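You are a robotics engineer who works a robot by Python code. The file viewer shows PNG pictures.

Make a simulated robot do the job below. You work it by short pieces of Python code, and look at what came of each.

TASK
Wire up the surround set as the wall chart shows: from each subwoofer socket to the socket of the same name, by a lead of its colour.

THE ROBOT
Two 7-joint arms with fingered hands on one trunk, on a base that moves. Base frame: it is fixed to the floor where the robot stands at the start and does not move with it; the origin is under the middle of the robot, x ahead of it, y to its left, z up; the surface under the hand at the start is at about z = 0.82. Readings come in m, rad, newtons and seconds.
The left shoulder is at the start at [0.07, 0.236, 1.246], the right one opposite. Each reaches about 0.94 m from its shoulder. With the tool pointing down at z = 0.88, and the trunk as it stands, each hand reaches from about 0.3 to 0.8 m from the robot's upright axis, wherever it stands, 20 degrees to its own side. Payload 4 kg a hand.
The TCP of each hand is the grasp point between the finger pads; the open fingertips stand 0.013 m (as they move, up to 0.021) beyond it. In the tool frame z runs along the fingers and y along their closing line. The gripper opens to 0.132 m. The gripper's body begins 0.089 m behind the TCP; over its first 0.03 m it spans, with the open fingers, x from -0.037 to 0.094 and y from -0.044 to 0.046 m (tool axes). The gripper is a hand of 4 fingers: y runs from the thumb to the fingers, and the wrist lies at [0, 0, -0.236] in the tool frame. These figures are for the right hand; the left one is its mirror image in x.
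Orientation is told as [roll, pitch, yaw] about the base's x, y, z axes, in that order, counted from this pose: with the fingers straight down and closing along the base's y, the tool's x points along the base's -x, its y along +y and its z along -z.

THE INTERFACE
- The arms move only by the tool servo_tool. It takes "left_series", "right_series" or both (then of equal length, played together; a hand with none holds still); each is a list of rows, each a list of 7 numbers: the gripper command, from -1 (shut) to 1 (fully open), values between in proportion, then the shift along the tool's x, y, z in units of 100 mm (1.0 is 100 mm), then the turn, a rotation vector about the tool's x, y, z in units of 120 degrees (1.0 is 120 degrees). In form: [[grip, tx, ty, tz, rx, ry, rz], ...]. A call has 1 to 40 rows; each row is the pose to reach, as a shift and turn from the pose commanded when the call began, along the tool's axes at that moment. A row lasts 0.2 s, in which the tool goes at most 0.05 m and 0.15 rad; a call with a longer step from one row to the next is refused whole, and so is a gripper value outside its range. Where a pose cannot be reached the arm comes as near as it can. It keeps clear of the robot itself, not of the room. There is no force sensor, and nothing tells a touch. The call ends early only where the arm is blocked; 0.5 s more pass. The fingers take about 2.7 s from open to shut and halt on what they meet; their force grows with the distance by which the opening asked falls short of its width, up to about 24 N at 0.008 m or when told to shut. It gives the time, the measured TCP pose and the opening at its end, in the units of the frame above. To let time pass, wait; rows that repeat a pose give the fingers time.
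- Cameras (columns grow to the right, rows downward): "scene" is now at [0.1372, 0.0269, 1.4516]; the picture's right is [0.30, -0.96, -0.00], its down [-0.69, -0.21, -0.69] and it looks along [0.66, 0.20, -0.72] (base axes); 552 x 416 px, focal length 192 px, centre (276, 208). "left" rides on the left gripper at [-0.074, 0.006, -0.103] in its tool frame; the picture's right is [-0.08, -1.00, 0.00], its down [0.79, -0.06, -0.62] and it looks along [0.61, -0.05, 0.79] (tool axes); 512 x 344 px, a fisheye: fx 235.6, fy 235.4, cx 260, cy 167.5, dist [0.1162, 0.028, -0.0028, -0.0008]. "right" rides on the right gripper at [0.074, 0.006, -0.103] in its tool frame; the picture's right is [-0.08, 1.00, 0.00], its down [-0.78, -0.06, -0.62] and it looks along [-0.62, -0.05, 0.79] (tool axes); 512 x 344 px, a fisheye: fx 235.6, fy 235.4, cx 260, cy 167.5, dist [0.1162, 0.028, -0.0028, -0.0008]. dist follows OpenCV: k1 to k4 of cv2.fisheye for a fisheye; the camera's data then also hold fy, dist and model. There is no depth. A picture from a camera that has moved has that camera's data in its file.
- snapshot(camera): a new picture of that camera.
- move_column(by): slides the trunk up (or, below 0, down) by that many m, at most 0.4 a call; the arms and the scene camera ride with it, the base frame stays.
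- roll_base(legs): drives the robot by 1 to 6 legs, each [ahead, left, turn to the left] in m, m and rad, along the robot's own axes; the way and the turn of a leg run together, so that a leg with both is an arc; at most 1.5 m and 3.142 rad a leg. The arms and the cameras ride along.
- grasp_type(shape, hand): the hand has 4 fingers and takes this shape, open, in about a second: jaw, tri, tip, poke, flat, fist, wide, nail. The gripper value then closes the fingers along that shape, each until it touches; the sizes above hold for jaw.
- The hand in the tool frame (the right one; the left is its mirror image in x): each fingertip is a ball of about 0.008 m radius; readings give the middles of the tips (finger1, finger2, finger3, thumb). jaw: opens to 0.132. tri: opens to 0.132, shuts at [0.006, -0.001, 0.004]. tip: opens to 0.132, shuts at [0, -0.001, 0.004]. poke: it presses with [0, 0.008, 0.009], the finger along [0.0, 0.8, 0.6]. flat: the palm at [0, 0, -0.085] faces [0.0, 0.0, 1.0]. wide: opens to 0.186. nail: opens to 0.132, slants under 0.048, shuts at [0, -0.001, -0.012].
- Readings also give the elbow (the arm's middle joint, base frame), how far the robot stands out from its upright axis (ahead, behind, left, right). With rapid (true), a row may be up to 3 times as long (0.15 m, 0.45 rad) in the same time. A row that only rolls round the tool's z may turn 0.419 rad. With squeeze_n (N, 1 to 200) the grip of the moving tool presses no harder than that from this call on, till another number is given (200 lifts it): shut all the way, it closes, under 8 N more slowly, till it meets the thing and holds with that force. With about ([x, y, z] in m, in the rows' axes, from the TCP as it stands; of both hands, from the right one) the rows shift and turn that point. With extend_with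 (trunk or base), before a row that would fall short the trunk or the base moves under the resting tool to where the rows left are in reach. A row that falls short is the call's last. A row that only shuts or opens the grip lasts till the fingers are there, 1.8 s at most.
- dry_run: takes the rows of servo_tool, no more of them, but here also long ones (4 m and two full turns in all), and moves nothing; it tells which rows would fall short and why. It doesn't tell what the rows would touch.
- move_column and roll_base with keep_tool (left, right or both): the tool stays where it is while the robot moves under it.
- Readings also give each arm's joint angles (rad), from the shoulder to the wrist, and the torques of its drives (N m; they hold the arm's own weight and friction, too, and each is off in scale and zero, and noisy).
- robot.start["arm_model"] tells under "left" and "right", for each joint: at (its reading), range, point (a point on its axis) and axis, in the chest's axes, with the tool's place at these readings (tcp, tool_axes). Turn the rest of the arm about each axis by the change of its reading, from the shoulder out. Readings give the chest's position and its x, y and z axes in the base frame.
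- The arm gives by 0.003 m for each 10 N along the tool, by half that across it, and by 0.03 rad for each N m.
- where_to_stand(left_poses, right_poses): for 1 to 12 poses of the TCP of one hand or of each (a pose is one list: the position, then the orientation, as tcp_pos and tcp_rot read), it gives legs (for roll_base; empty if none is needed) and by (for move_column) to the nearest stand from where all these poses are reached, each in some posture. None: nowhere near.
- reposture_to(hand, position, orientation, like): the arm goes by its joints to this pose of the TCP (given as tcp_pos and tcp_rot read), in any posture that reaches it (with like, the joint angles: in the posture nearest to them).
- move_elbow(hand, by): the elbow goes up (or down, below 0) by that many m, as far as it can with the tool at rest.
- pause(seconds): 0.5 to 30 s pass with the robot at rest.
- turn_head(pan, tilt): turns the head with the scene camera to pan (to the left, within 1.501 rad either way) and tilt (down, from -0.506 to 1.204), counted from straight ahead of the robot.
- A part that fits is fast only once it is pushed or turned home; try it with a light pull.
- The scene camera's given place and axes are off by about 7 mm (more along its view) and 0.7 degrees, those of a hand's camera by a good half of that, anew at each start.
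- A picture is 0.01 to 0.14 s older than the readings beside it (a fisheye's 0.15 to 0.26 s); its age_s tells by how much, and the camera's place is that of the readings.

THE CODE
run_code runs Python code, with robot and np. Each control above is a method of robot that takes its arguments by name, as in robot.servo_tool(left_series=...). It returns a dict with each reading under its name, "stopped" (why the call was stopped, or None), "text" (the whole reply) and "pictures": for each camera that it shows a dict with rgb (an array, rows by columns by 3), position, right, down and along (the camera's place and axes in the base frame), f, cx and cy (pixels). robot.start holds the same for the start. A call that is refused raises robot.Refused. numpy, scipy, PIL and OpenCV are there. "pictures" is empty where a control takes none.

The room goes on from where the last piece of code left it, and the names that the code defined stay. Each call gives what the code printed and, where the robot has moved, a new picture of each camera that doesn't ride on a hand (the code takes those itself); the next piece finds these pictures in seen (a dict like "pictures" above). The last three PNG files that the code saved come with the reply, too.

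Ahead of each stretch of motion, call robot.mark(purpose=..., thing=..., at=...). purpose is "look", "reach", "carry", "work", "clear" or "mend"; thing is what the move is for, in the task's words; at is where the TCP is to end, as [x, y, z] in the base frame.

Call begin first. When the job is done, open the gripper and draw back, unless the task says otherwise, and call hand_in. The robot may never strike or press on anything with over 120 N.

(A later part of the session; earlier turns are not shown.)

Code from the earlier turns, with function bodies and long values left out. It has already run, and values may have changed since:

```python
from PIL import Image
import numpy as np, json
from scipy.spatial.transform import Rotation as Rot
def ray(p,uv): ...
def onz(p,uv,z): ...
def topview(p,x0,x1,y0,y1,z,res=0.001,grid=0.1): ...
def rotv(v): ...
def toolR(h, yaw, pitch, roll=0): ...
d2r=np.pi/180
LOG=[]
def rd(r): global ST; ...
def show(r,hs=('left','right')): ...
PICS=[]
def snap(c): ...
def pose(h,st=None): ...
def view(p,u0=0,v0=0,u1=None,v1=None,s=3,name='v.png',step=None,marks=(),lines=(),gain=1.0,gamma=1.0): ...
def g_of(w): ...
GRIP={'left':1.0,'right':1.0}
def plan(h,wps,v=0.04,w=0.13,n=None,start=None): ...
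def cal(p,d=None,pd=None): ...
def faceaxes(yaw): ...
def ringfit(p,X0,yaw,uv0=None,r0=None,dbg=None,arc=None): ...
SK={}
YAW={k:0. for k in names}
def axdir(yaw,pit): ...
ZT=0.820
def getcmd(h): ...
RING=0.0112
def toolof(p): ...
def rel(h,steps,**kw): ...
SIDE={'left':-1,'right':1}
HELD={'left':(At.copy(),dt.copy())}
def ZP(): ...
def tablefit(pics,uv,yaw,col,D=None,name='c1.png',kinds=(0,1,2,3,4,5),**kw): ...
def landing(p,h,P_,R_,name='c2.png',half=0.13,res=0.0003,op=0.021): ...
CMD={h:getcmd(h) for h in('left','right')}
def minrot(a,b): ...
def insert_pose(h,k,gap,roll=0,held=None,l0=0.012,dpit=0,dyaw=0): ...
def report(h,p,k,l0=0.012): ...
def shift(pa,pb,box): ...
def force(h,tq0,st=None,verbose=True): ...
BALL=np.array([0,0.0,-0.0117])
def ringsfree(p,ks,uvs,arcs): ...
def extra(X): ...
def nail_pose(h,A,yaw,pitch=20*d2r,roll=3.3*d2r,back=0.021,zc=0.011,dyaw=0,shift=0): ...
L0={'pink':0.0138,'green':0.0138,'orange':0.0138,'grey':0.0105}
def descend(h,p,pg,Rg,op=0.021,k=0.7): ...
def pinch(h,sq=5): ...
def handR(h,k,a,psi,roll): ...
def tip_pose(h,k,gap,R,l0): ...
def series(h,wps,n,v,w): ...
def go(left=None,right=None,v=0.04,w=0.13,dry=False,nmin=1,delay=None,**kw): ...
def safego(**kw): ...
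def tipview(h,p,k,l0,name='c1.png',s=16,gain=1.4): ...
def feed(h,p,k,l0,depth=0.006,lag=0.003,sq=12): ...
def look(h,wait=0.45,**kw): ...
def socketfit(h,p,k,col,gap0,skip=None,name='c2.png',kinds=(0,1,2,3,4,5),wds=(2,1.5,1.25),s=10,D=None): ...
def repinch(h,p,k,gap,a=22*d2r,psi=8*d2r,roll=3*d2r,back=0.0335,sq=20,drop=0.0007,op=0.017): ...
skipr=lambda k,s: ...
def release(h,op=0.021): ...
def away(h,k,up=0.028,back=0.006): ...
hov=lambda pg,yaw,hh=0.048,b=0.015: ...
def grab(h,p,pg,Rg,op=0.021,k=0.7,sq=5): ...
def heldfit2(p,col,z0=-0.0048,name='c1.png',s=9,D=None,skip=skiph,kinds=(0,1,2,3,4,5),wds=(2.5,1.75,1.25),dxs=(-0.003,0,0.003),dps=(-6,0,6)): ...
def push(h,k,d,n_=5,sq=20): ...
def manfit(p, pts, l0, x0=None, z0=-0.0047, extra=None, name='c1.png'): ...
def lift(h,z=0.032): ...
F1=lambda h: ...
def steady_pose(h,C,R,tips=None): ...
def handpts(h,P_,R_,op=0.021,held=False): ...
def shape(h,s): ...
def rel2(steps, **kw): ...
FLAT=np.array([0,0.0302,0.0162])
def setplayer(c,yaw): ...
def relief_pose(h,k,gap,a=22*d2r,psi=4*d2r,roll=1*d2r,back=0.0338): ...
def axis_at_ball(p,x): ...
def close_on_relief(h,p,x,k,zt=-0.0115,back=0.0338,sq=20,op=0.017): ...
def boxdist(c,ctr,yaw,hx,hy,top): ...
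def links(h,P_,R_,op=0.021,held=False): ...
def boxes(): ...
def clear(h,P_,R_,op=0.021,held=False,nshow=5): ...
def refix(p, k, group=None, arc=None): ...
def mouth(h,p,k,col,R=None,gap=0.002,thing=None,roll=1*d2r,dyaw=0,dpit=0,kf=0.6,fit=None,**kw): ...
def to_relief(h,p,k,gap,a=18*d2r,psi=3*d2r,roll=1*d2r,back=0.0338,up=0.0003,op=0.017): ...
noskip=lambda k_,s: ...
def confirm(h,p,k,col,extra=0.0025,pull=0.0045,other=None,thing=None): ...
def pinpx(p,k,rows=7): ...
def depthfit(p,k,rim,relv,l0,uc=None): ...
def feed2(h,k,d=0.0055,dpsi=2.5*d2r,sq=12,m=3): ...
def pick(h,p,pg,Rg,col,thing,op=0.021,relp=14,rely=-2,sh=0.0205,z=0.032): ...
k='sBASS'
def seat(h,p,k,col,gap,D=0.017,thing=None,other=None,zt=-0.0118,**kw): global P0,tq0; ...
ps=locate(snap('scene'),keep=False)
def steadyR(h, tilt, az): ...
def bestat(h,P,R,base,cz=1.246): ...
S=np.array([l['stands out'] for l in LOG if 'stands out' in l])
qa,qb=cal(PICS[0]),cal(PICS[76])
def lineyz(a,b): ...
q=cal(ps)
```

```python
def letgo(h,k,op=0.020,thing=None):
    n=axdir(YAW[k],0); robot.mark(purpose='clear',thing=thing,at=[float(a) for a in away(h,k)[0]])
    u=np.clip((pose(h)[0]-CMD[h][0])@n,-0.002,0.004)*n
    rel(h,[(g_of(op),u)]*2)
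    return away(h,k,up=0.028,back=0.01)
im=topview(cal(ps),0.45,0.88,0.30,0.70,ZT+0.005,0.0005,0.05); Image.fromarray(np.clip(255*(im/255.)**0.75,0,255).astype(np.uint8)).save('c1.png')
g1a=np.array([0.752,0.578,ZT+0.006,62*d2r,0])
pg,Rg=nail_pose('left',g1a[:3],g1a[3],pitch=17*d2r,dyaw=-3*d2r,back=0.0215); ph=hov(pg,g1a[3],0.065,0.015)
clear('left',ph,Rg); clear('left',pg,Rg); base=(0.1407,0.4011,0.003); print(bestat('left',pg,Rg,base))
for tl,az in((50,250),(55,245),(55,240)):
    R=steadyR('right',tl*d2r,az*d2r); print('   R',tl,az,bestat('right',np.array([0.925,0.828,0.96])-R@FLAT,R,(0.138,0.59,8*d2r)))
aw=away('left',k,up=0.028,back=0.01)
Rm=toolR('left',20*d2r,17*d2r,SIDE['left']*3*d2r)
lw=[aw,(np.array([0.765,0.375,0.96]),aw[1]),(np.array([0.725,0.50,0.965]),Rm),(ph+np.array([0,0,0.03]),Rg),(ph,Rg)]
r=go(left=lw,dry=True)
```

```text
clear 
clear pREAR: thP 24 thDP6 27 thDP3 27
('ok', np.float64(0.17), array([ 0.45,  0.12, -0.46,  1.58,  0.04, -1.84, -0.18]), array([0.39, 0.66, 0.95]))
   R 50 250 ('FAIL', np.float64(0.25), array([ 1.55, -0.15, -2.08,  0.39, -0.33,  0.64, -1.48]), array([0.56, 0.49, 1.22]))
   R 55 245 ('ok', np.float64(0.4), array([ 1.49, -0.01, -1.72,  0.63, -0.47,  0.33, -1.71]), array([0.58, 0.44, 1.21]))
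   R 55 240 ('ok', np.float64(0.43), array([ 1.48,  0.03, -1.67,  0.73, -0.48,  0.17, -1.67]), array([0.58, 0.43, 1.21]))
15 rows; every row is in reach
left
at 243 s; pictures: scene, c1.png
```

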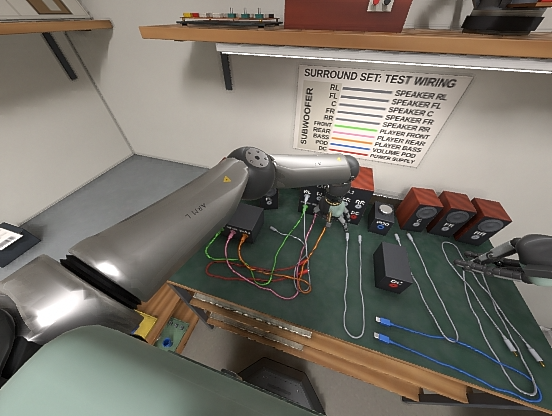

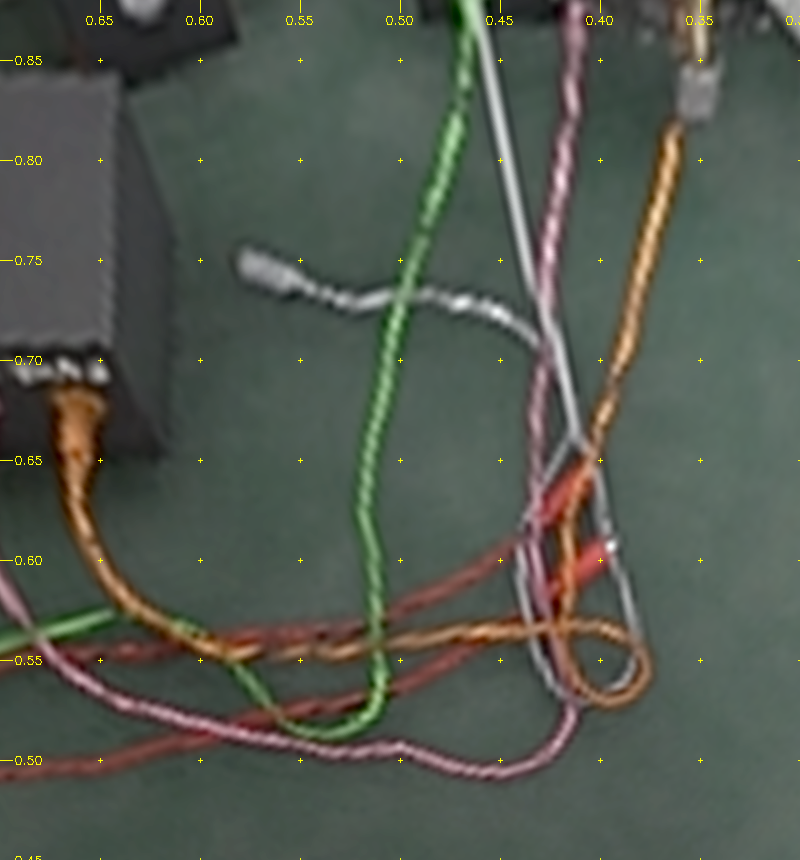

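```python
aw=letgo('left',k,thing='orange lead, plug in subwoofer BASS')
ph=hov(pg,g1a[3],0.06,0.008)
lw=[aw,(np.array([0.765,0.375,0.96]),aw[1]),(np.array([0.725,0.50,0.972]),Rm),(ph+np.array([0,0,0.05]),Rg),(ph,Rg)]
th='grey lead, plug for speaker RL'
robot.mark(purpose='reach',thing=th,at=[float(a) for a in pg])
safego(left=lw)
pl=look('left',keep=False); view(pl,s=2,name='v.png',gamma=0.8); print(ST['left_joint angles'],ST['left_elbow'])
```

```text
left 2 rows; err mm [0.1 0.2 0.1] mrad [-2.  1. -4.] open 0.0171 tq [31.99, 0.48, 5.29, -3.44, 0.64, -0.07, -0.05] stopped None
16 rows; every row is in reach
left
left 16 rows; err mm [-1.6  0.   0.8] mrad [6. 0. 1.] open 0.0206 tq [29.33, 1.34, 7.33, -1.87, -0.03, -0.3, -0.15] stopped None
pic 158 pd [-0.9 -0.1  1.8  0.3 -0.6  0.5] {'FL': [0.3, 0.1], 'sFRONT': [-0.4, -0.1], 'RL': [0.0, 0.0]}
[1.808, 0.271, -2.135, 1.555, -1.232, -0.028, 2.297] [0.5438, 0.7041, 1.3065]
at 248 s; pictures: scene, v.png
```

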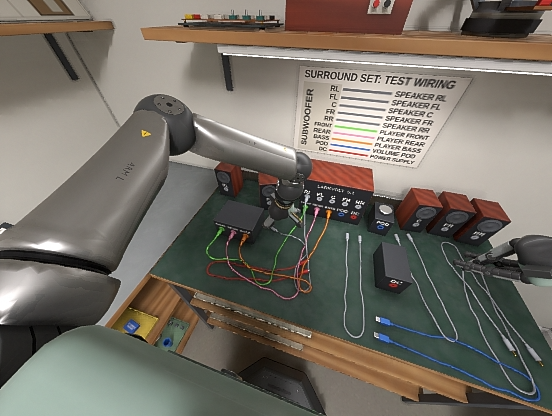

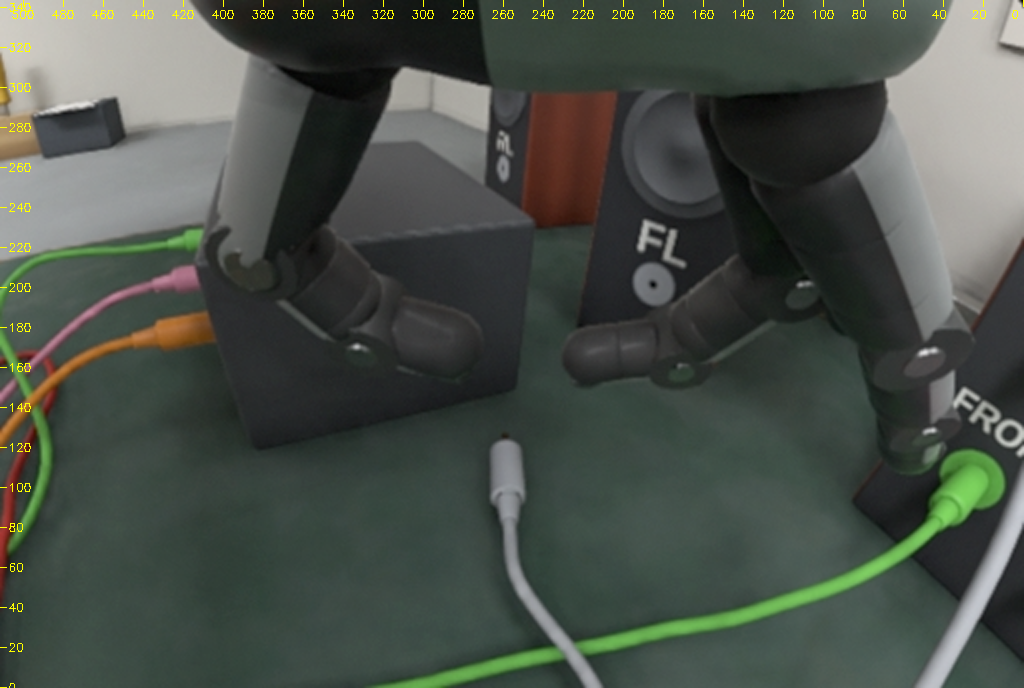

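```python
pl=look('left',wait=0.2,keep=False)
g1a=tablefit([pl],(258,118),65*d2r,'grey')
pg,Rg=nail_pose('left',g1a[:3],g1a[3],pitch=17*d2r,dyaw=-2*d2r,back=0.021); landing(pl,'left',pg,Rg); clear('left',pg,Rg); print(toolof(pl)[0],CMD['left'][0])
```

```text
pic 159 pd [-0.8 -0.1  1.8  0.3 -0.6  0.5] {'FL': [0.3, 0.2], 'sFRONT': [-0.4, -0.1], 'RL': [0.0, -0.0]}
fit A [0.7477 0.5768 0.8255] yaw 64.9 pit -6.1 {} n 79 med 0.18 out 5 sd [0.16 0.27 0.28] [0.2 0.4]
bottoms mm: th 0.6  thD 7.5  thP 30.2  f2 2.8  f2D 11.3  f2P 36.8  f1 1.8  f1D 12.3  f3 15.3  f3D 25.8  f3P 50.3  f3K 84.7  cam 56.3  
clear pREAR: thP 29 thDP6 31 thDP3 31
[0.73724755 0.55593719 0.88233015] [0.74026709 0.55477441 0.8795261 ]
at 248 s; pictures: c1.png, c2.png
```

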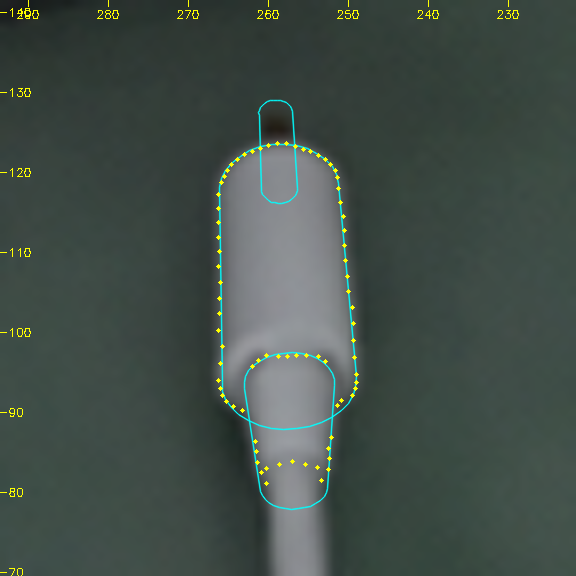

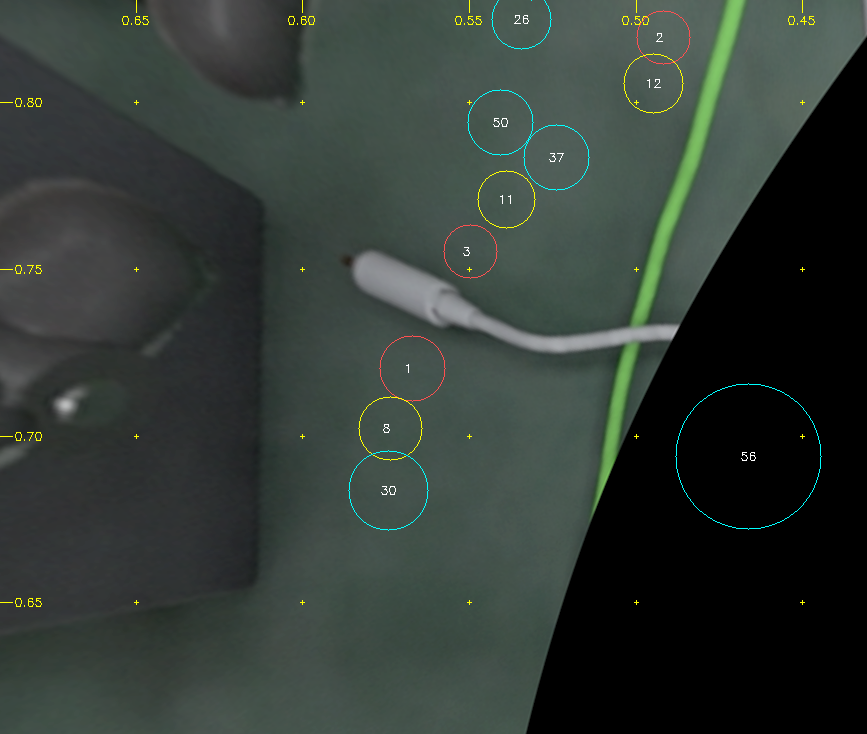

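```python
pg,Rg=nail_pose('left',g1a[:3],g1a[3],pitch=14*d2r,dyaw=-1*d2r,back=0.021,zc=0.0112)
_grab=grab
def grab(h,p,pg,Rg,op=0.021,k=0.5,sq=5): return _grab(h,p,pg,Rg,op,k,sq)
pl,ok=pick('left',pl,pg,Rg,'grey',th,relp=16,rely=-1,sh=0.019,z=0.04); print(ok)
view(pl,s=2,name='v.png',gamma=0.8)
```

```text
left grab: err [-0.6 -0.9  0.6] open 0.007 stopped None [[-0.0224, 0.095, -0.0059], [0.0001, 0.0113, -0.0112], [0.0228, 0.0862, 0.0013], [0.0003, -0.0138, -0.0125]]
left 3 rows; err mm [-0.7  0.3  0.9] mrad [-2.  5. -1.] open 0.0069 tq [29.2, 0.32, 6.96, -1.74, -0.15, -0.14, -0.1] stopped None
pic 160 pd [-0.9  1.   0.5  1.3 -0.1  1.8] {'FL': [0.1, 0.0], 'RL': [0.1, 0.1]}
held: score 33 of 52; in tool [23.5 -1.5  1.7] rel pitch 16.2 yaw -1.3 axis at x=0 [ 0.  -1.  -5.1]
True
at 252 s; pictures: scene, c2.png, v.png
```

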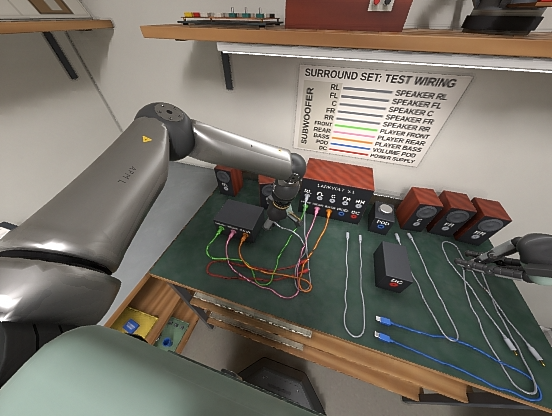

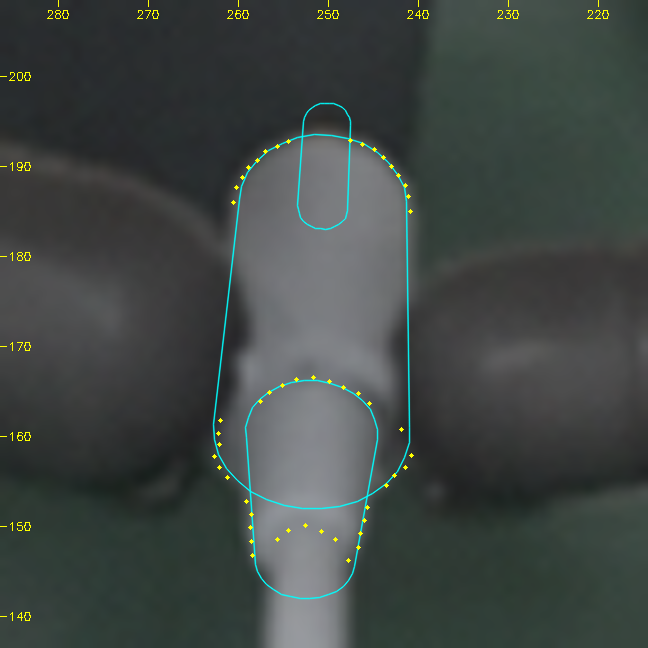

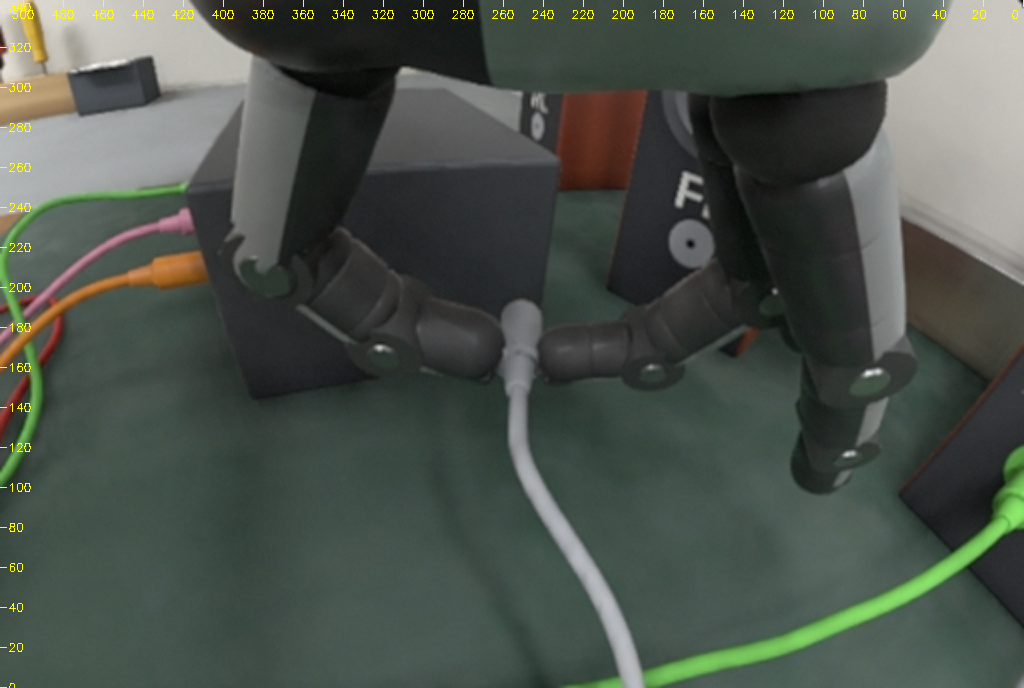

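```python
P_,R_=CMD['left']
robot.mark(purpose='carry',thing=th,at=[0.83,0.84,0.86])
safego(left=[(np.array([0.74,0.565,0.96]),R_)],v=0.035)
r=rd(robot.roll_base(legs=[[0.005,0.189,8*d2r]])); show(r)
CMD['left']=getcmd('left'); CMD['right']=getcmd('right')
pl=look('left',keep=False); x=heldfit2(pl,'grey',dps=(-10,-5,0,5)); view(pl,s=2,name='v.png',gamma=0.8)
ps=snap('scene'); view(ps,s=2,name='c2.png')
```

```text
5 rows; every row is in reach
left
left 5 rows; err mm [-0.8  0.9 -0.3] mrad [-2.  5. -1.] open 0.0069 tq [29.12, 0.41, 7.86, -3.09, -0.07, -0.11, -0.15] stopped None
t 255.5 stopped None base [0.132, 0.5941, 0.147] chest [0.1337, 0.5935, 1.241]
left pos [0.6992, 0.8423, 0.9589] rot [0.057, 0.242, -1.873] open 0.0069 
   q [1.965, 0.326, -2.107, 1.587, -1.293, 0.15, 2.32] elbow [0.4677, 0.9691, 1.3543] 
   tips [[-0.0222, 0.0828, 0.0013], [0.0001, 0.0113, -0.0112], [0.0223, 0.0899, -0.0021], [0.0003, -0.0138, -0.0125]] 
   tq [29.06, 0.51, 7.2, -3.39, -0.1, -0.11, -0.07]
right pos [0.6734, 0.3174, 1.0512] rot [-0.662, 0.002, 2.5] open 0.0001 
   q [2.262, 1.588, -2.042, 2.108, -1.108, 0.244, -1.726] elbow [0.3065, 0.028, 1.2433] 
   tips [[0.0231, 0.0093, 0.014], [-0.0004, 0.0339, 0.0159], [-0.0233, 0.0094, 0.0145], [-0.0003, 0.0234, -0.0006]] 
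   tq [9.03, -10.63, 10.62, 0.4, 0.84, 0.51, 0.17]
left cmd [0.7005 0.8425 0.9593] [ 0.0603  0.2441 -1.8736] res 0.0019 meas [0.6992, 0.8423, 0.9589] [0.057, 0.242, -1.873] 1.7
right cmd [0.6742 0.3174 1.0514] [-6.6250e-01  1.8000e-03  2.5001e+00] res 0.0008 meas [0.6734, 0.3174, 1.0512] [-0.662, 0.002, 2.5] 0.8
pic 161 no rings
held: score 19 of 27; in tool [23.6 -2.6  2.1] rel pitch 15.9 yaw -3.2 axis at x=0 [ 0.  -1.2 -4.7]
at 256 s; pictures: scene, c1.png, v.png, c2.png
```

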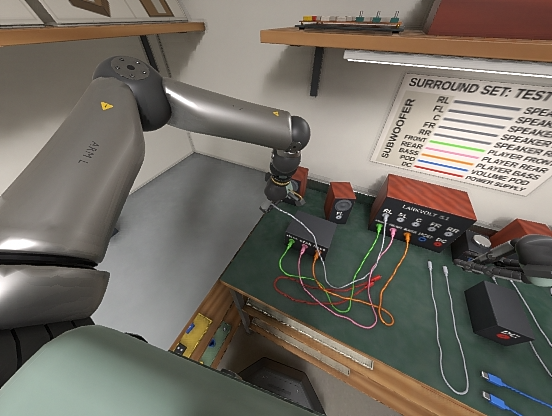

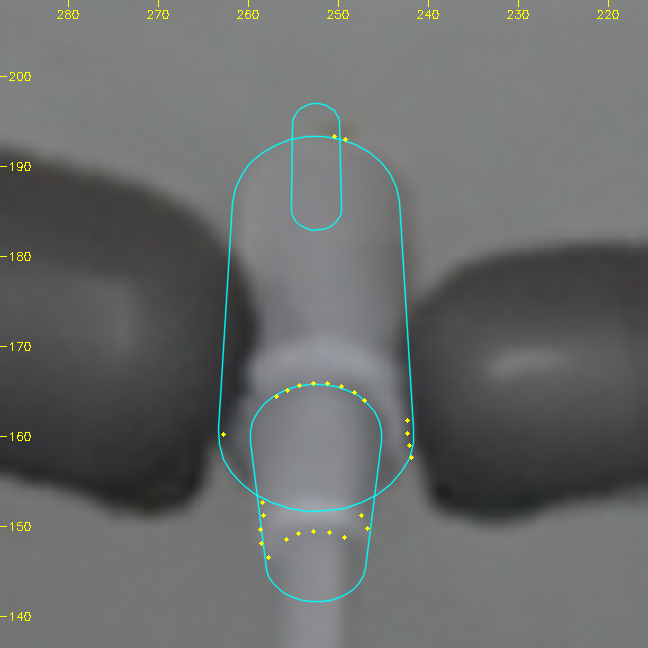

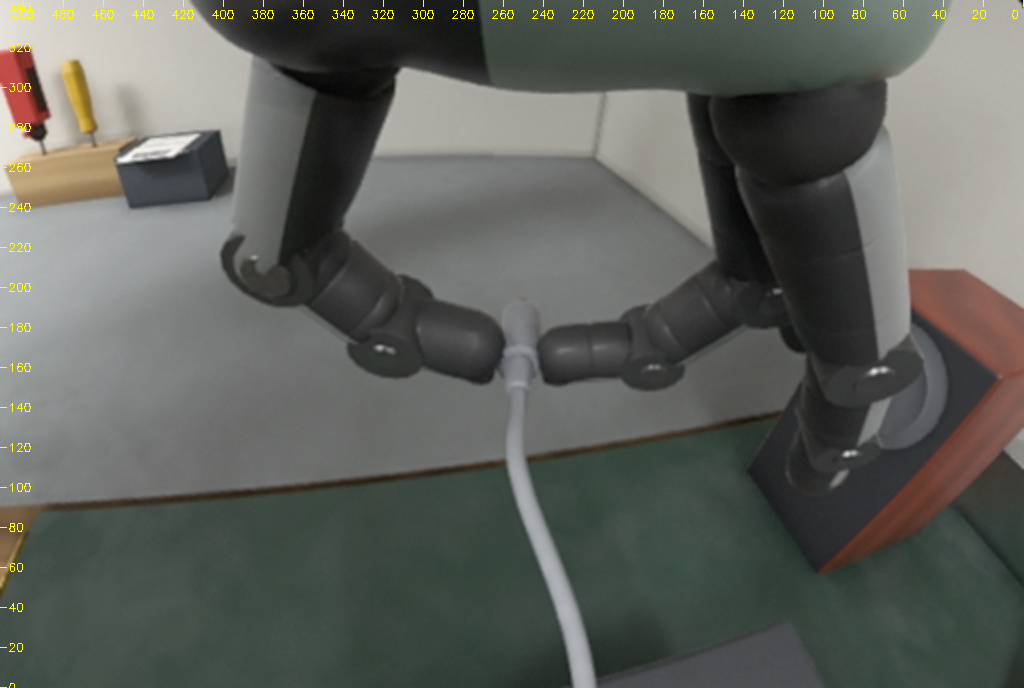

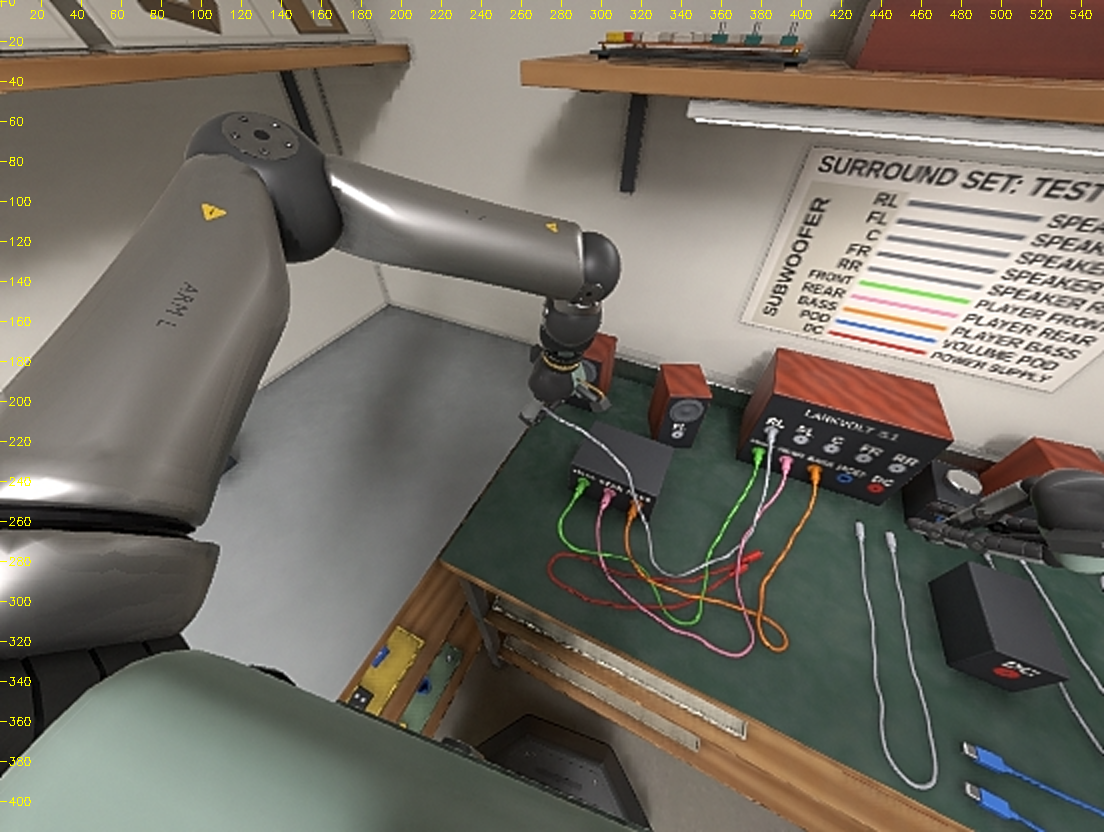

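```python
def boxes():
    B={}
    for kk,hx,hy,top in(('pREAR',0.06,0.08,0.904),('sBASS',0.07,0.13,0.99),('RL',0.05,0.04,0.97),('FL',0.05,0.04,0.97),('C',0.05,0.04,0.97),('FR',0.05,0.04,0.97),('RR',0.05,0.04,0.97),('POD',0.035,0.035,0.914),('DC',0.06,0.04,0.904)):
        B[kk]=(SK[kk]+axdir(YAW[kk],0)*(hx+0.0005),YAW[kk],hx,hy,top)
    B['wall']=(np.array([1.535,0.3,0]),0,0.5,2,3)
    return B
def pathclear(h,wps,op=0.0055,held=True):
    Pi,Ri,si,L=plan(h,wps,0.01,0.04,40,start=CMD[h]); res={}
    for P_,R_ in zip(Pi,Ri):
        LK=links(h,P_,R_,op,held)
        for kk,b in boxes().items():
            d,nm=min((boxdist(c,*b)-r,nm) for nm,(c,r) in LK.items())
            if d<res.get(kk,(0.025,))[0]: res[kk]=(round(d,3),nm,P_.round(3).tolist())
    print(h,'path',res)
def handgap(PL,RL_,PR,RR_):
    A=list(links('left',PL,RL_,0.005,True).items())+[('w%.2f'%z,(PL-RL_[:,2]*z,0.048)) for z in(0.14,0.19,0.236)]; B=list(links('right',PR,RR_,0.005,True).items())+[('w%.2f'%z,(PR-RR_[:,2]*z,0.048)) for z in(0.14,0.19,0.236)]
    return min((round(np.linalg.norm(c-d)-r1-r2,3),a,b) for a,(c,r1) in A for b,(d,r2) in B)
k='RL'; n=axdir(YAW[k],0)
HELD['left']=(np.array([0.0235,-0.0018,0.0017]),np.array([np.cos(15.5*d2r),-0.02,np.sin(15.5*d2r)]))
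tp=insert_pose('left',k,0.012,2*d2r,l0=L0['grey'],dpit=-2*d2r)
Rm=toolR('left',20*d2r,14*d2r,SIDE['left']*2*d2r)
lw=[(np.array([0.765,0.865,0.955]),Rm),(tp[0]+np.array([-0.004,0.008,0.072]),tp[1]),(tp[0]+np.array([0,0.002,0.03]),tp[1]),tp]
Rs3=steadyR('right',55*d2r,245*d2r); Ps=np.array([0.927,0.84,0.97+0.008])-Rs3@FLAT
rw=[(np.array([0.80,0.55,1.075]),steadyR('right',52*d2r,240*d2r)),(Ps+np.array([-0.015,-0.05,0.045]),Rs3),(Ps+np.array([0,0,0.005]),Rs3)]
pathclear('left',lw); pathclear('right',rw)
for a in(8,15): R=handR('left',k,a*d2r,0,2*d2r); print(handgap(SK[k]-n*0.028-R@BALL,R,Ps,Rs3))
r=go(left=lw,right=rw,dry=True)
```

```text
left path {'pREAR': (np.float64(0.009), 'f1DP6', [0.828, 0.839, 0.861])}
right path {'RL': (np.float64(0.022), 'f1D', [0.929, 0.844, 1.017])}
(np.float64(0.007), 'body-25,30,-140', 'f3P')
(np.float64(0.021), 'body-25,30,-140', 'f3P')
17 rows; every row is in reach
left
  least gap between hands 0.031
at 256 s; pictures: scene
```

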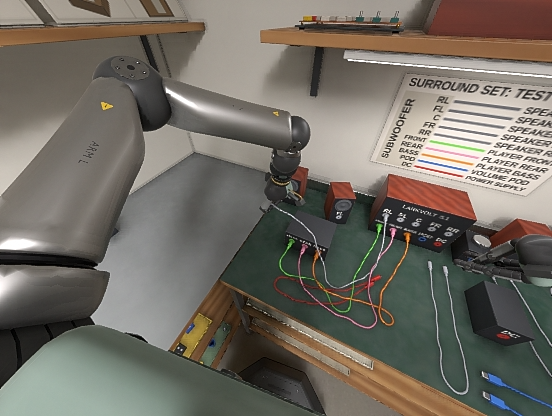

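```python
Rs3=steadyR('right',56*d2r,247*d2r); Ps=np.array([0.936,0.838,0.97+0.008])-Rs3@FLAT
base=ST['robot x, y, heading']; print(bestat('right',Ps-[0.008,0.006,0.02],Rs3,base))
for a in(10,15): R=handR('left',k,a*d2r,0,2*d2r); print(handgap(SK[k]-n*0.028-R@BALL,R,Ps,Rs3))
rw=[(np.array([0.80,0.55,1.075]),steadyR('right',52*d2r,240*d2r)),(Ps+np.array([-0.01,-0.05,0.045]),Rs3),(Ps+np.array([0,0,0.006]),Rs3)]
robot.mark(purpose='carry',thing=th,at=[float(a) for a in tp[0]])
safego(left=lw,right=rw,delay={'right':4})
pl=look('left',keep=False); x=heldfit2(pl,'grey',dps=(-10,-5,0,5)); report('left',pl,k,L0['grey']); view(pl,s=2,name='v.png',gamma=0.8)
pr=look('right',wait=0,keep=False); view(pr,s=2,name='c2.png',gamma=0.8); print(ST['right_fingertips'],ST['right_joint angles'],ST['left_joint angles'])
```

```text
('ok', np.float64(0.37), array([ 1.49, -0.03, -1.8 ,  0.53, -0.41,  0.45, -1.69]), array([0.57, 0.46, 1.21]))
(np.float64(0.022), 'body-25,30,-140', 'f3P')
(np.float64(0.032), 'body-25,30,-140', 'f3P')
21 rows; every row is in reach
left
  least gap between hands 0.042
left 21 rows; err mm [ 1.4  1.3 -1.4] mrad [-3.  5.  2.] open 0.007 tq [32.98, 0.37, 6.1, -4.75, 0.64, -0.18, -0.14] stopped None
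right 21 rows; err mm [ 1.5  1.2 -0.4] mrad [-2.  1. -0.] open 0.0001 tq [26.11, -1.68, 6.84, -2.24, 1.2, 0.34, 0.24] stopped None
pic 163 pd [-0.5  0.4 -1.1  0.2  0.9  0.3] {'RL': [0.1, -0.1]}
held: score 38 of 49; in tool [22.3 -2.4  3. ] rel pitch 19.0 yaw -3.7 axis at x=0 [ 0.  -0.9 -4.8]
tip - socket mm: depth -12.4 left 3.4 up -4.9 | axis yaw 2.5 pitch -5.9
pic 164 no rings
[[0.0231, 0.0093, 0.014], [-0.0004, 0.0339, 0.0159], [-0.0233, 0.0094, 0.0145], [-0.0004, 0.0245, -0.0004]] [1.588, -0.044, -1.972, 0.559, -0.295, 0.506, -1.482] [1.695, 0.234, -2.182, 1.028, -0.908, 0.262, 0.771]
at 261 s; pictures: scene, c1.png, v.png, c2.png
```

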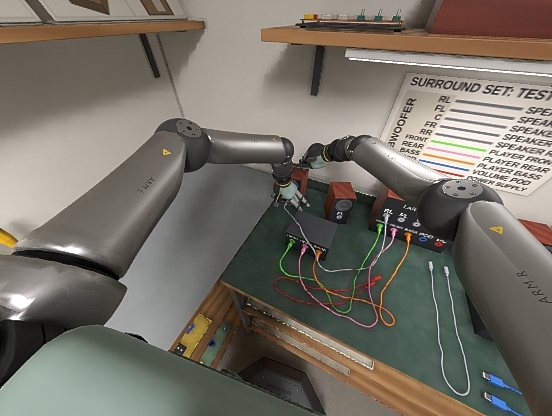

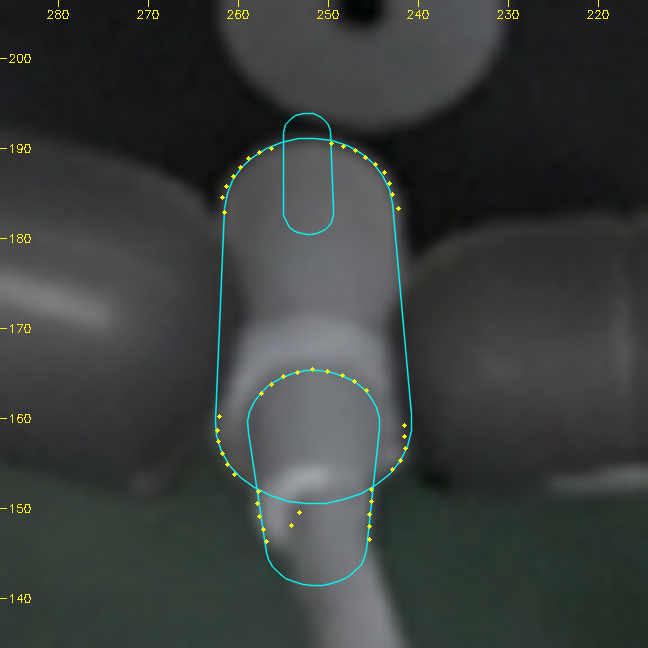

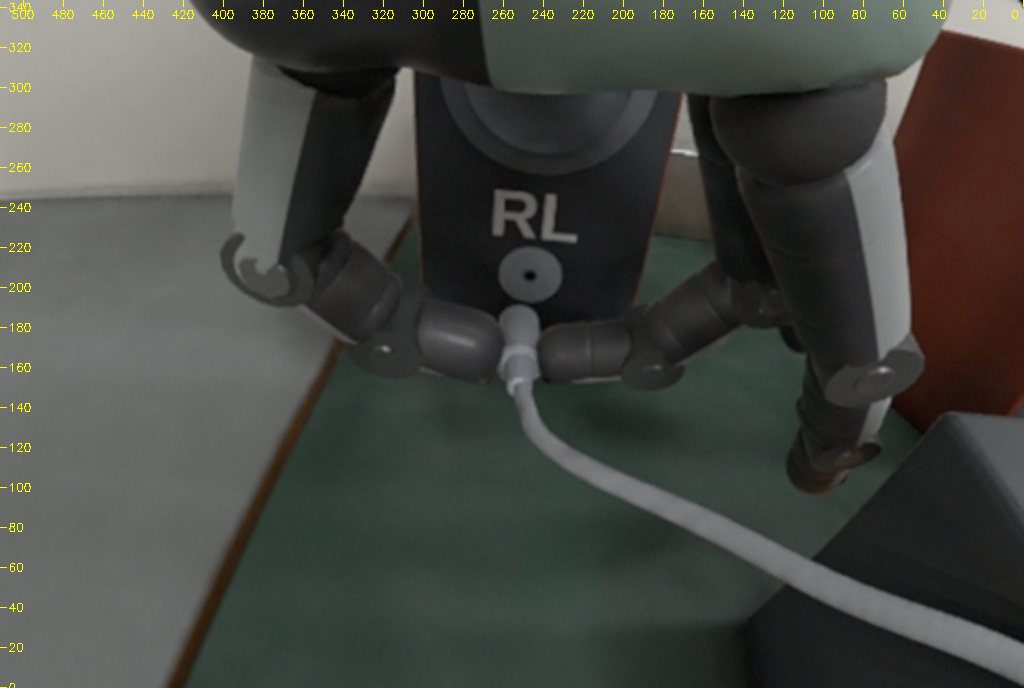

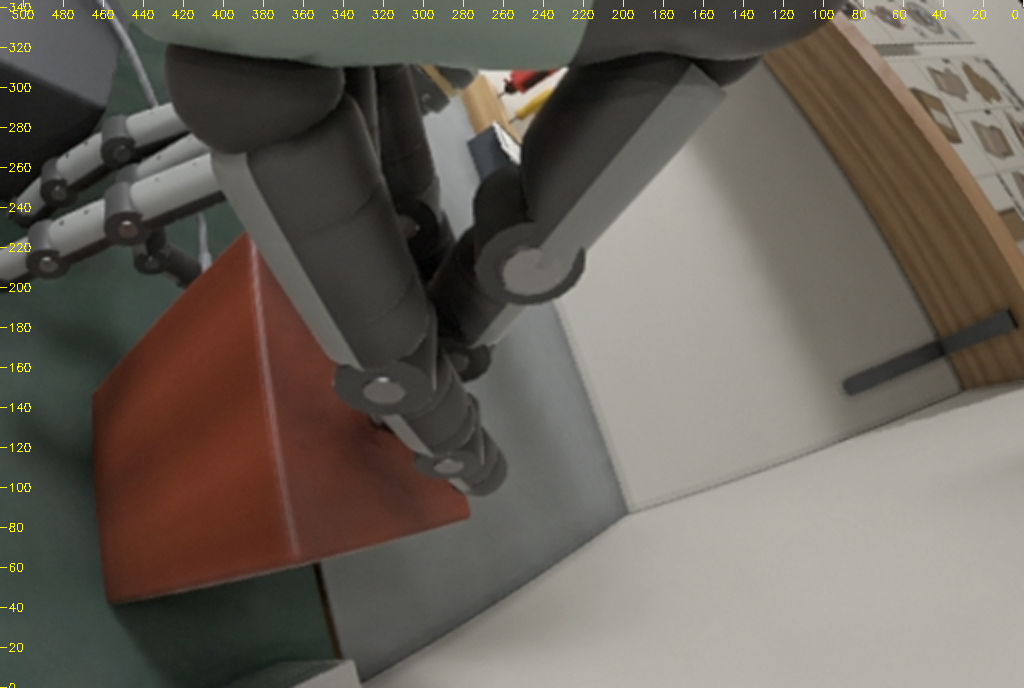

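```python
tqR=ST['right_joint torques']; g=GRIP['right']
robot.mark(purpose='work',thing='speaker RL, to steady it',at=[float(a) for a in Ps])
PRESS=np.array([-0.006,-0.006,-0.019])
rel('right',[(g,np.array([0,0,-0.004]))]+[(g,np.array([0,0,-0.004])+PRESS*f) for f in(0.3,0.6)],squeeze_n=200); force('right',tqR); print(ST['right_fingertips'])
p0=pl; pl=look('left',keep=False); print('speaker px shift',shift(p0,pl,(215,190,275,260)))
```

```text
right 3 rows; err mm [2.3 0.1 8.7] mrad [  5. -14.  -5.] open 0.0001 tq [16.11, -1.0, 2.19, 1.41, -2.08, 0.97, 0.25] stopped None
right cmd [0.9342 0.837  1.0023] [-9.7770e-01  1.7000e-03  2.7392e+00] res 0.001 meas [0.9361, 0.8377, 1.0114] [-0.988, 0.011, 2.735] 1.2
force on world N [ -2.6  -0.9 -12.5] res [ 0.07  0.95 -0.06  0.98  0.03 -0.04  0.01]
[[0.0231, 0.0093, 0.014], [-0.0004, 0.0291, 0.0168], [-0.0233, 0.0094, 0.0145], [0.0005, 0.0206, 0.0007]]
pic 165 pd [-0.3 -0.4 -0.7 -0.2  0.6 -0.3] {'RL': [-0.0, -0.1]}
speaker px shift (array([ 0.35, -0.53]), 0.996)
at 262 s; pictures: scene
```

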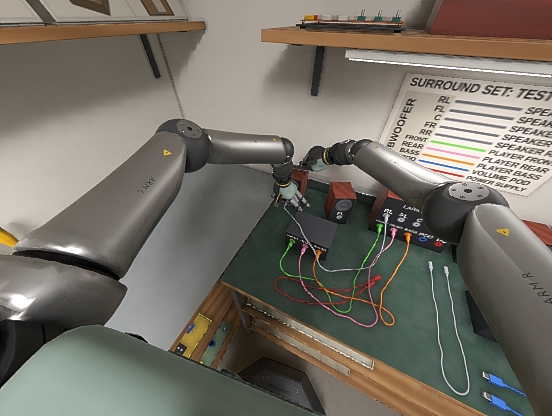

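```python
rel('right',[(g,np.array([-0.001,-0.002,-0.010])*f) for f in(0.5,1)],squeeze_n=200); force('right',tqR); print(ST['right_fingertips'])
pl=look('left',keep=False); heldfit2(pl,'grey',name=None); report('left',pl,k,L0['grey'])
uv,r_,cnt,ang=ringfit(pl,SK[k],YAW[k]); print('ring dist by size',RING/ang,np.linalg.norm(SK[k]-cal(pl)['position']))
pl=mouth('left',pl,k,'grey',gap=0.0022,thing=th,roll=2*d2r,dpit=0,kf=0.4); pinpx(pl,k)
```

```text
right 2 rows; err mm [ 2.   1.2 16. ] mrad [ 14. -16.  -0.] open 0.0001 tq [8.28, -0.64, -2.0, 1.69, -4.5, 0.91, 0.16] stopped None
right cmd [0.9335 0.8348 0.9924] [-9.8060e-01  2.3000e-03  2.7399e+00] res 0.001 meas [0.9352, 0.8362, 1.0083] [-0.997, 0.011, 2.739] 1.4
force on world N [ -1.5  -1.3 -22.5] res [-0.33  0.59 -0.53  0.32  0.06  0.01 -0.08]
[[0.0231, 0.0093, 0.014], [-0.001, 0.0259, 0.0165], [-0.0233, 0.0094, 0.0145], [-0.0008, 0.0188, 0.0028]]
pic 166 pd [-0.1  0.7 -0.2  0.3  0.2  0.5] {'RL': [0.1, -0.0]}
held: score 37 of 53; in tool [22.3 -2.   3.2] rel pitch 19.6 yaw -2.3 axis at x=0 [ 0.  -1.  -4.8]
tip - socket mm: depth -13.4 left 2.5 up -4.3 | axis yaw 1.2 pitch -6.3
ring dist by size 0.1685420856247206 0.16678925013161294
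clear pREAR: f1P 21 f1DP6 22 f1PK3 24 | RL: f3P 19 f3PK3 20 th 22
2 rows; every row is in reach
left
left 2 rows; err mm [-0.6  0.7 -0.7] mrad [-2.  8.  7.] open 0.0069 tq [32.58, 0.37, 6.82, -3.77, 0.73, -0.23, -0.17] stopped None
pic 167 pd [-0.   0.5 -0.1  0.2  0.1  0.4] {'RL': [0.1, -0.0]}
held: score 29 of 42; in tool [21.7 -2.4  3.5] rel pitch 21.2 yaw -3.6 axis at x=0 [ 0.  -0.9 -4.9]
tip - socket mm: depth -3.1 left 2.1 up -0.6 | axis yaw 1.4 pitch -1.9
[0.83930293 0.83809835 0.86046344] [0.83864803 0.84033238 0.86022773]
hole [249.1 191.3] cols from 255
195 [41 44 45 44 44 44 45 46 48 50 51 51 54]
194 [39 41 40 39 32 27 26 32 38 44 48 52 53]
193 [38 38 37 28 17  9  9 13 24 37 45 50 51]
192 [38 37 32 18  5  1  1  4 11 29 43 48 49]
191 [36 35 30 18  8  6  4  2  8 26 42 49 48]
190 [38 40 39 33 31 29 22 14 15 29 43 46 47]
189 [44 48 50 51 53 52 46 35 33 37 43 44 45]
188 [50 50 53 56 58 60 60 57 51 47 46 45 45]
187 [50 52 55 55 58 60 61 59 56 54 50 46 45]
186 [50 52 56 57 59 60 61 59 58 56 53 50 46]
at 265 s; pictures: scene, c1.png, c2.png
```

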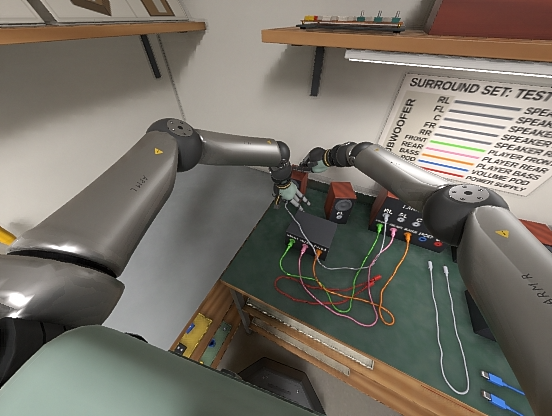

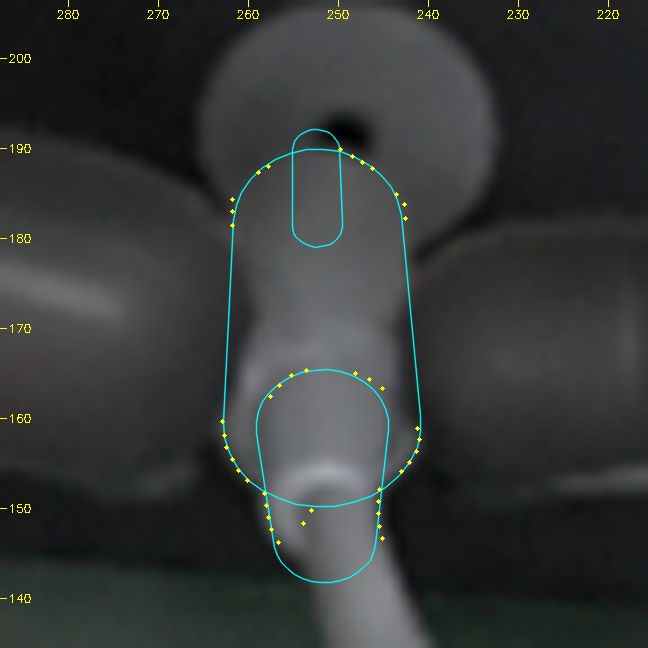

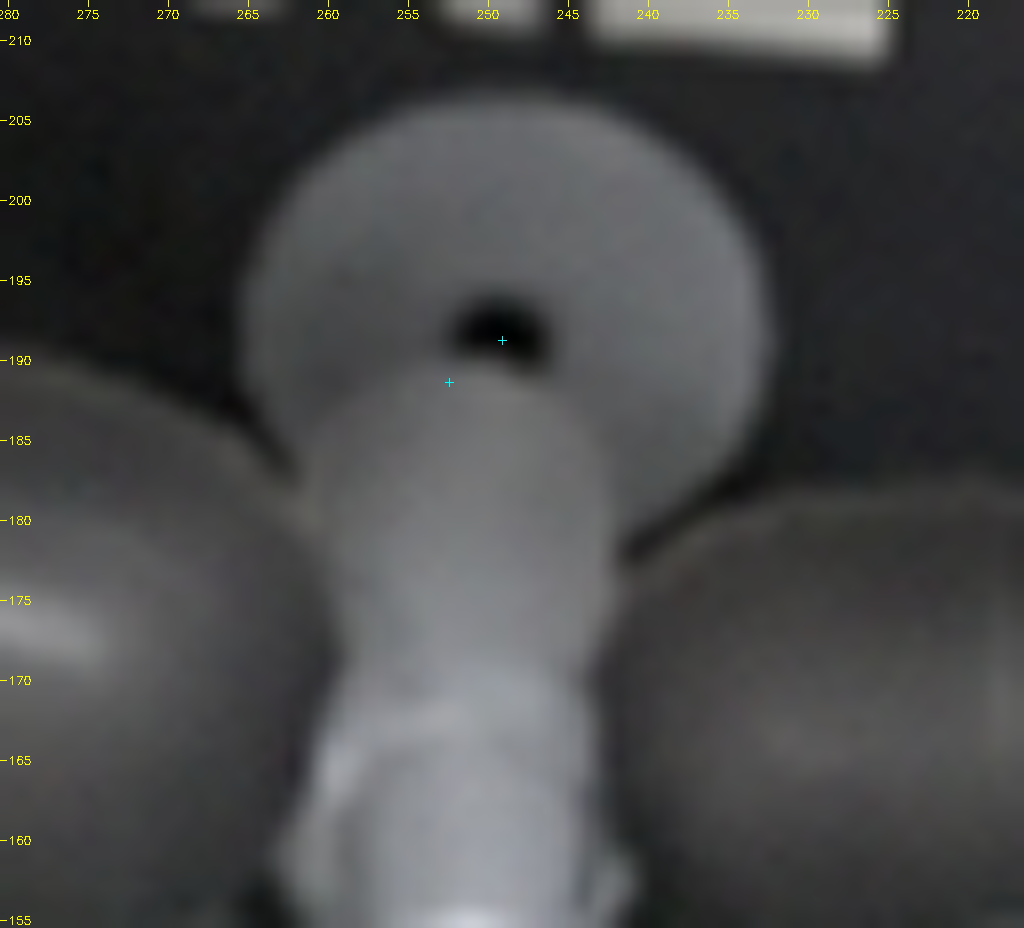

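```python
def nudge(h,p,k,col,gap,dz=0,dy=0,level=1.0,sq=None,dpit=0,dyaw=0):
    # move the tip onto the axis at this gap, turning the plug square by the share 'level'
    P_,R_=toolof(p); At,dt=HELD[h]; n,e1,e2=faceaxes(YAW[k]); tip=P_+R_@(At+L0[col]*dt); d=R_@dt
    rv=Rot.from_matrix(minrot(d,axdir(YAW[k]+dyaw,dpit))).as_rotvec()*level
    goal=SK[k]-n*gap+e2*dz+e1*dy; sh=goal-P_-rotv(rv)@(tip-P_)
    print('nudge',(sh*1000).round(1),(rv/d2r).round(1))
    rel(h,[(-1,sh*0.55,rv*0.55),(-1,sh,rv)],**({'squeeze_n':sq} if sq else {}))
robot.mark(purpose='carry',thing=th,at=[float(a) for a in CMD['left'][0]+n*0.002])
nudge('left',pl,k,'grey',0.0015,dz=0.0005,level=0.9)
pl=look('left',keep=False); heldfit2(pl,'grey'); report('left',pl,k,L0['grey']); tipview('left',pl,k,L0['grey'],name='c2.png'); pinpx(pl,k)
uv,r_,cnt,ang=ringfit(pl,SK[k],YAW[k],arc=(-20,200)); print('ring dist by size',RING/ang,np.linalg.norm(SK[k]-cal(pl)['position']))
```

```text
nudge [ 1.7 -1.4  0.1] [ 0.  -1.7 -1.3]
left 2 rows; err mm [ 0.7  0.4 -0.2] mrad [-2.  3.  3.] open 0.0069 tq [32.35, 0.6, 6.97, -4.63, 0.79, -0.22, -0.14] stopped None
pic 168 no rings
held: score 32 of 46; in tool [21.7 -2.4  4.2] rel pitch 22.7 yaw -3.7 axis at x=0 [ 0.  -0.8 -4.9]
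tip - socket mm: depth -0.6 left -1.7 up -0.6 | axis yaw -0.0 pitch -1.3
hole [255. 189.] cols from 261
192 [40 42 43 45 40 34 26 22 24 32 42 49 54]
191 [38 41 44 41 32 20  9  8 10 18 30 43 51]
190 [37 39 40 37 24 12 12 20 25 31 35 44 51]
189 [36 37 38 36 27 25 34 44 51 56 56 57 59]
188 [36 35 37 40 42 48 56 62 67 71 71 74 74]
187 [35 36 42 47 49 55 59 64 68 72 74 76 79]
186 [38 41 43 47 51 53 57 61 68 71 73 75 77]
185 [38 43 44 45 50 54 57 62 67 71 73 75 75]
184 [42 44 44 48 50 55 58 60 67 71 73 74 74]
183 [44 43 45 47 52 55 57 61 67 70 72 72 72]
ring dist by size 0.161059425919363 0.15826840319883415
at 266 s; pictures: scene, c1.png, c2.png
```

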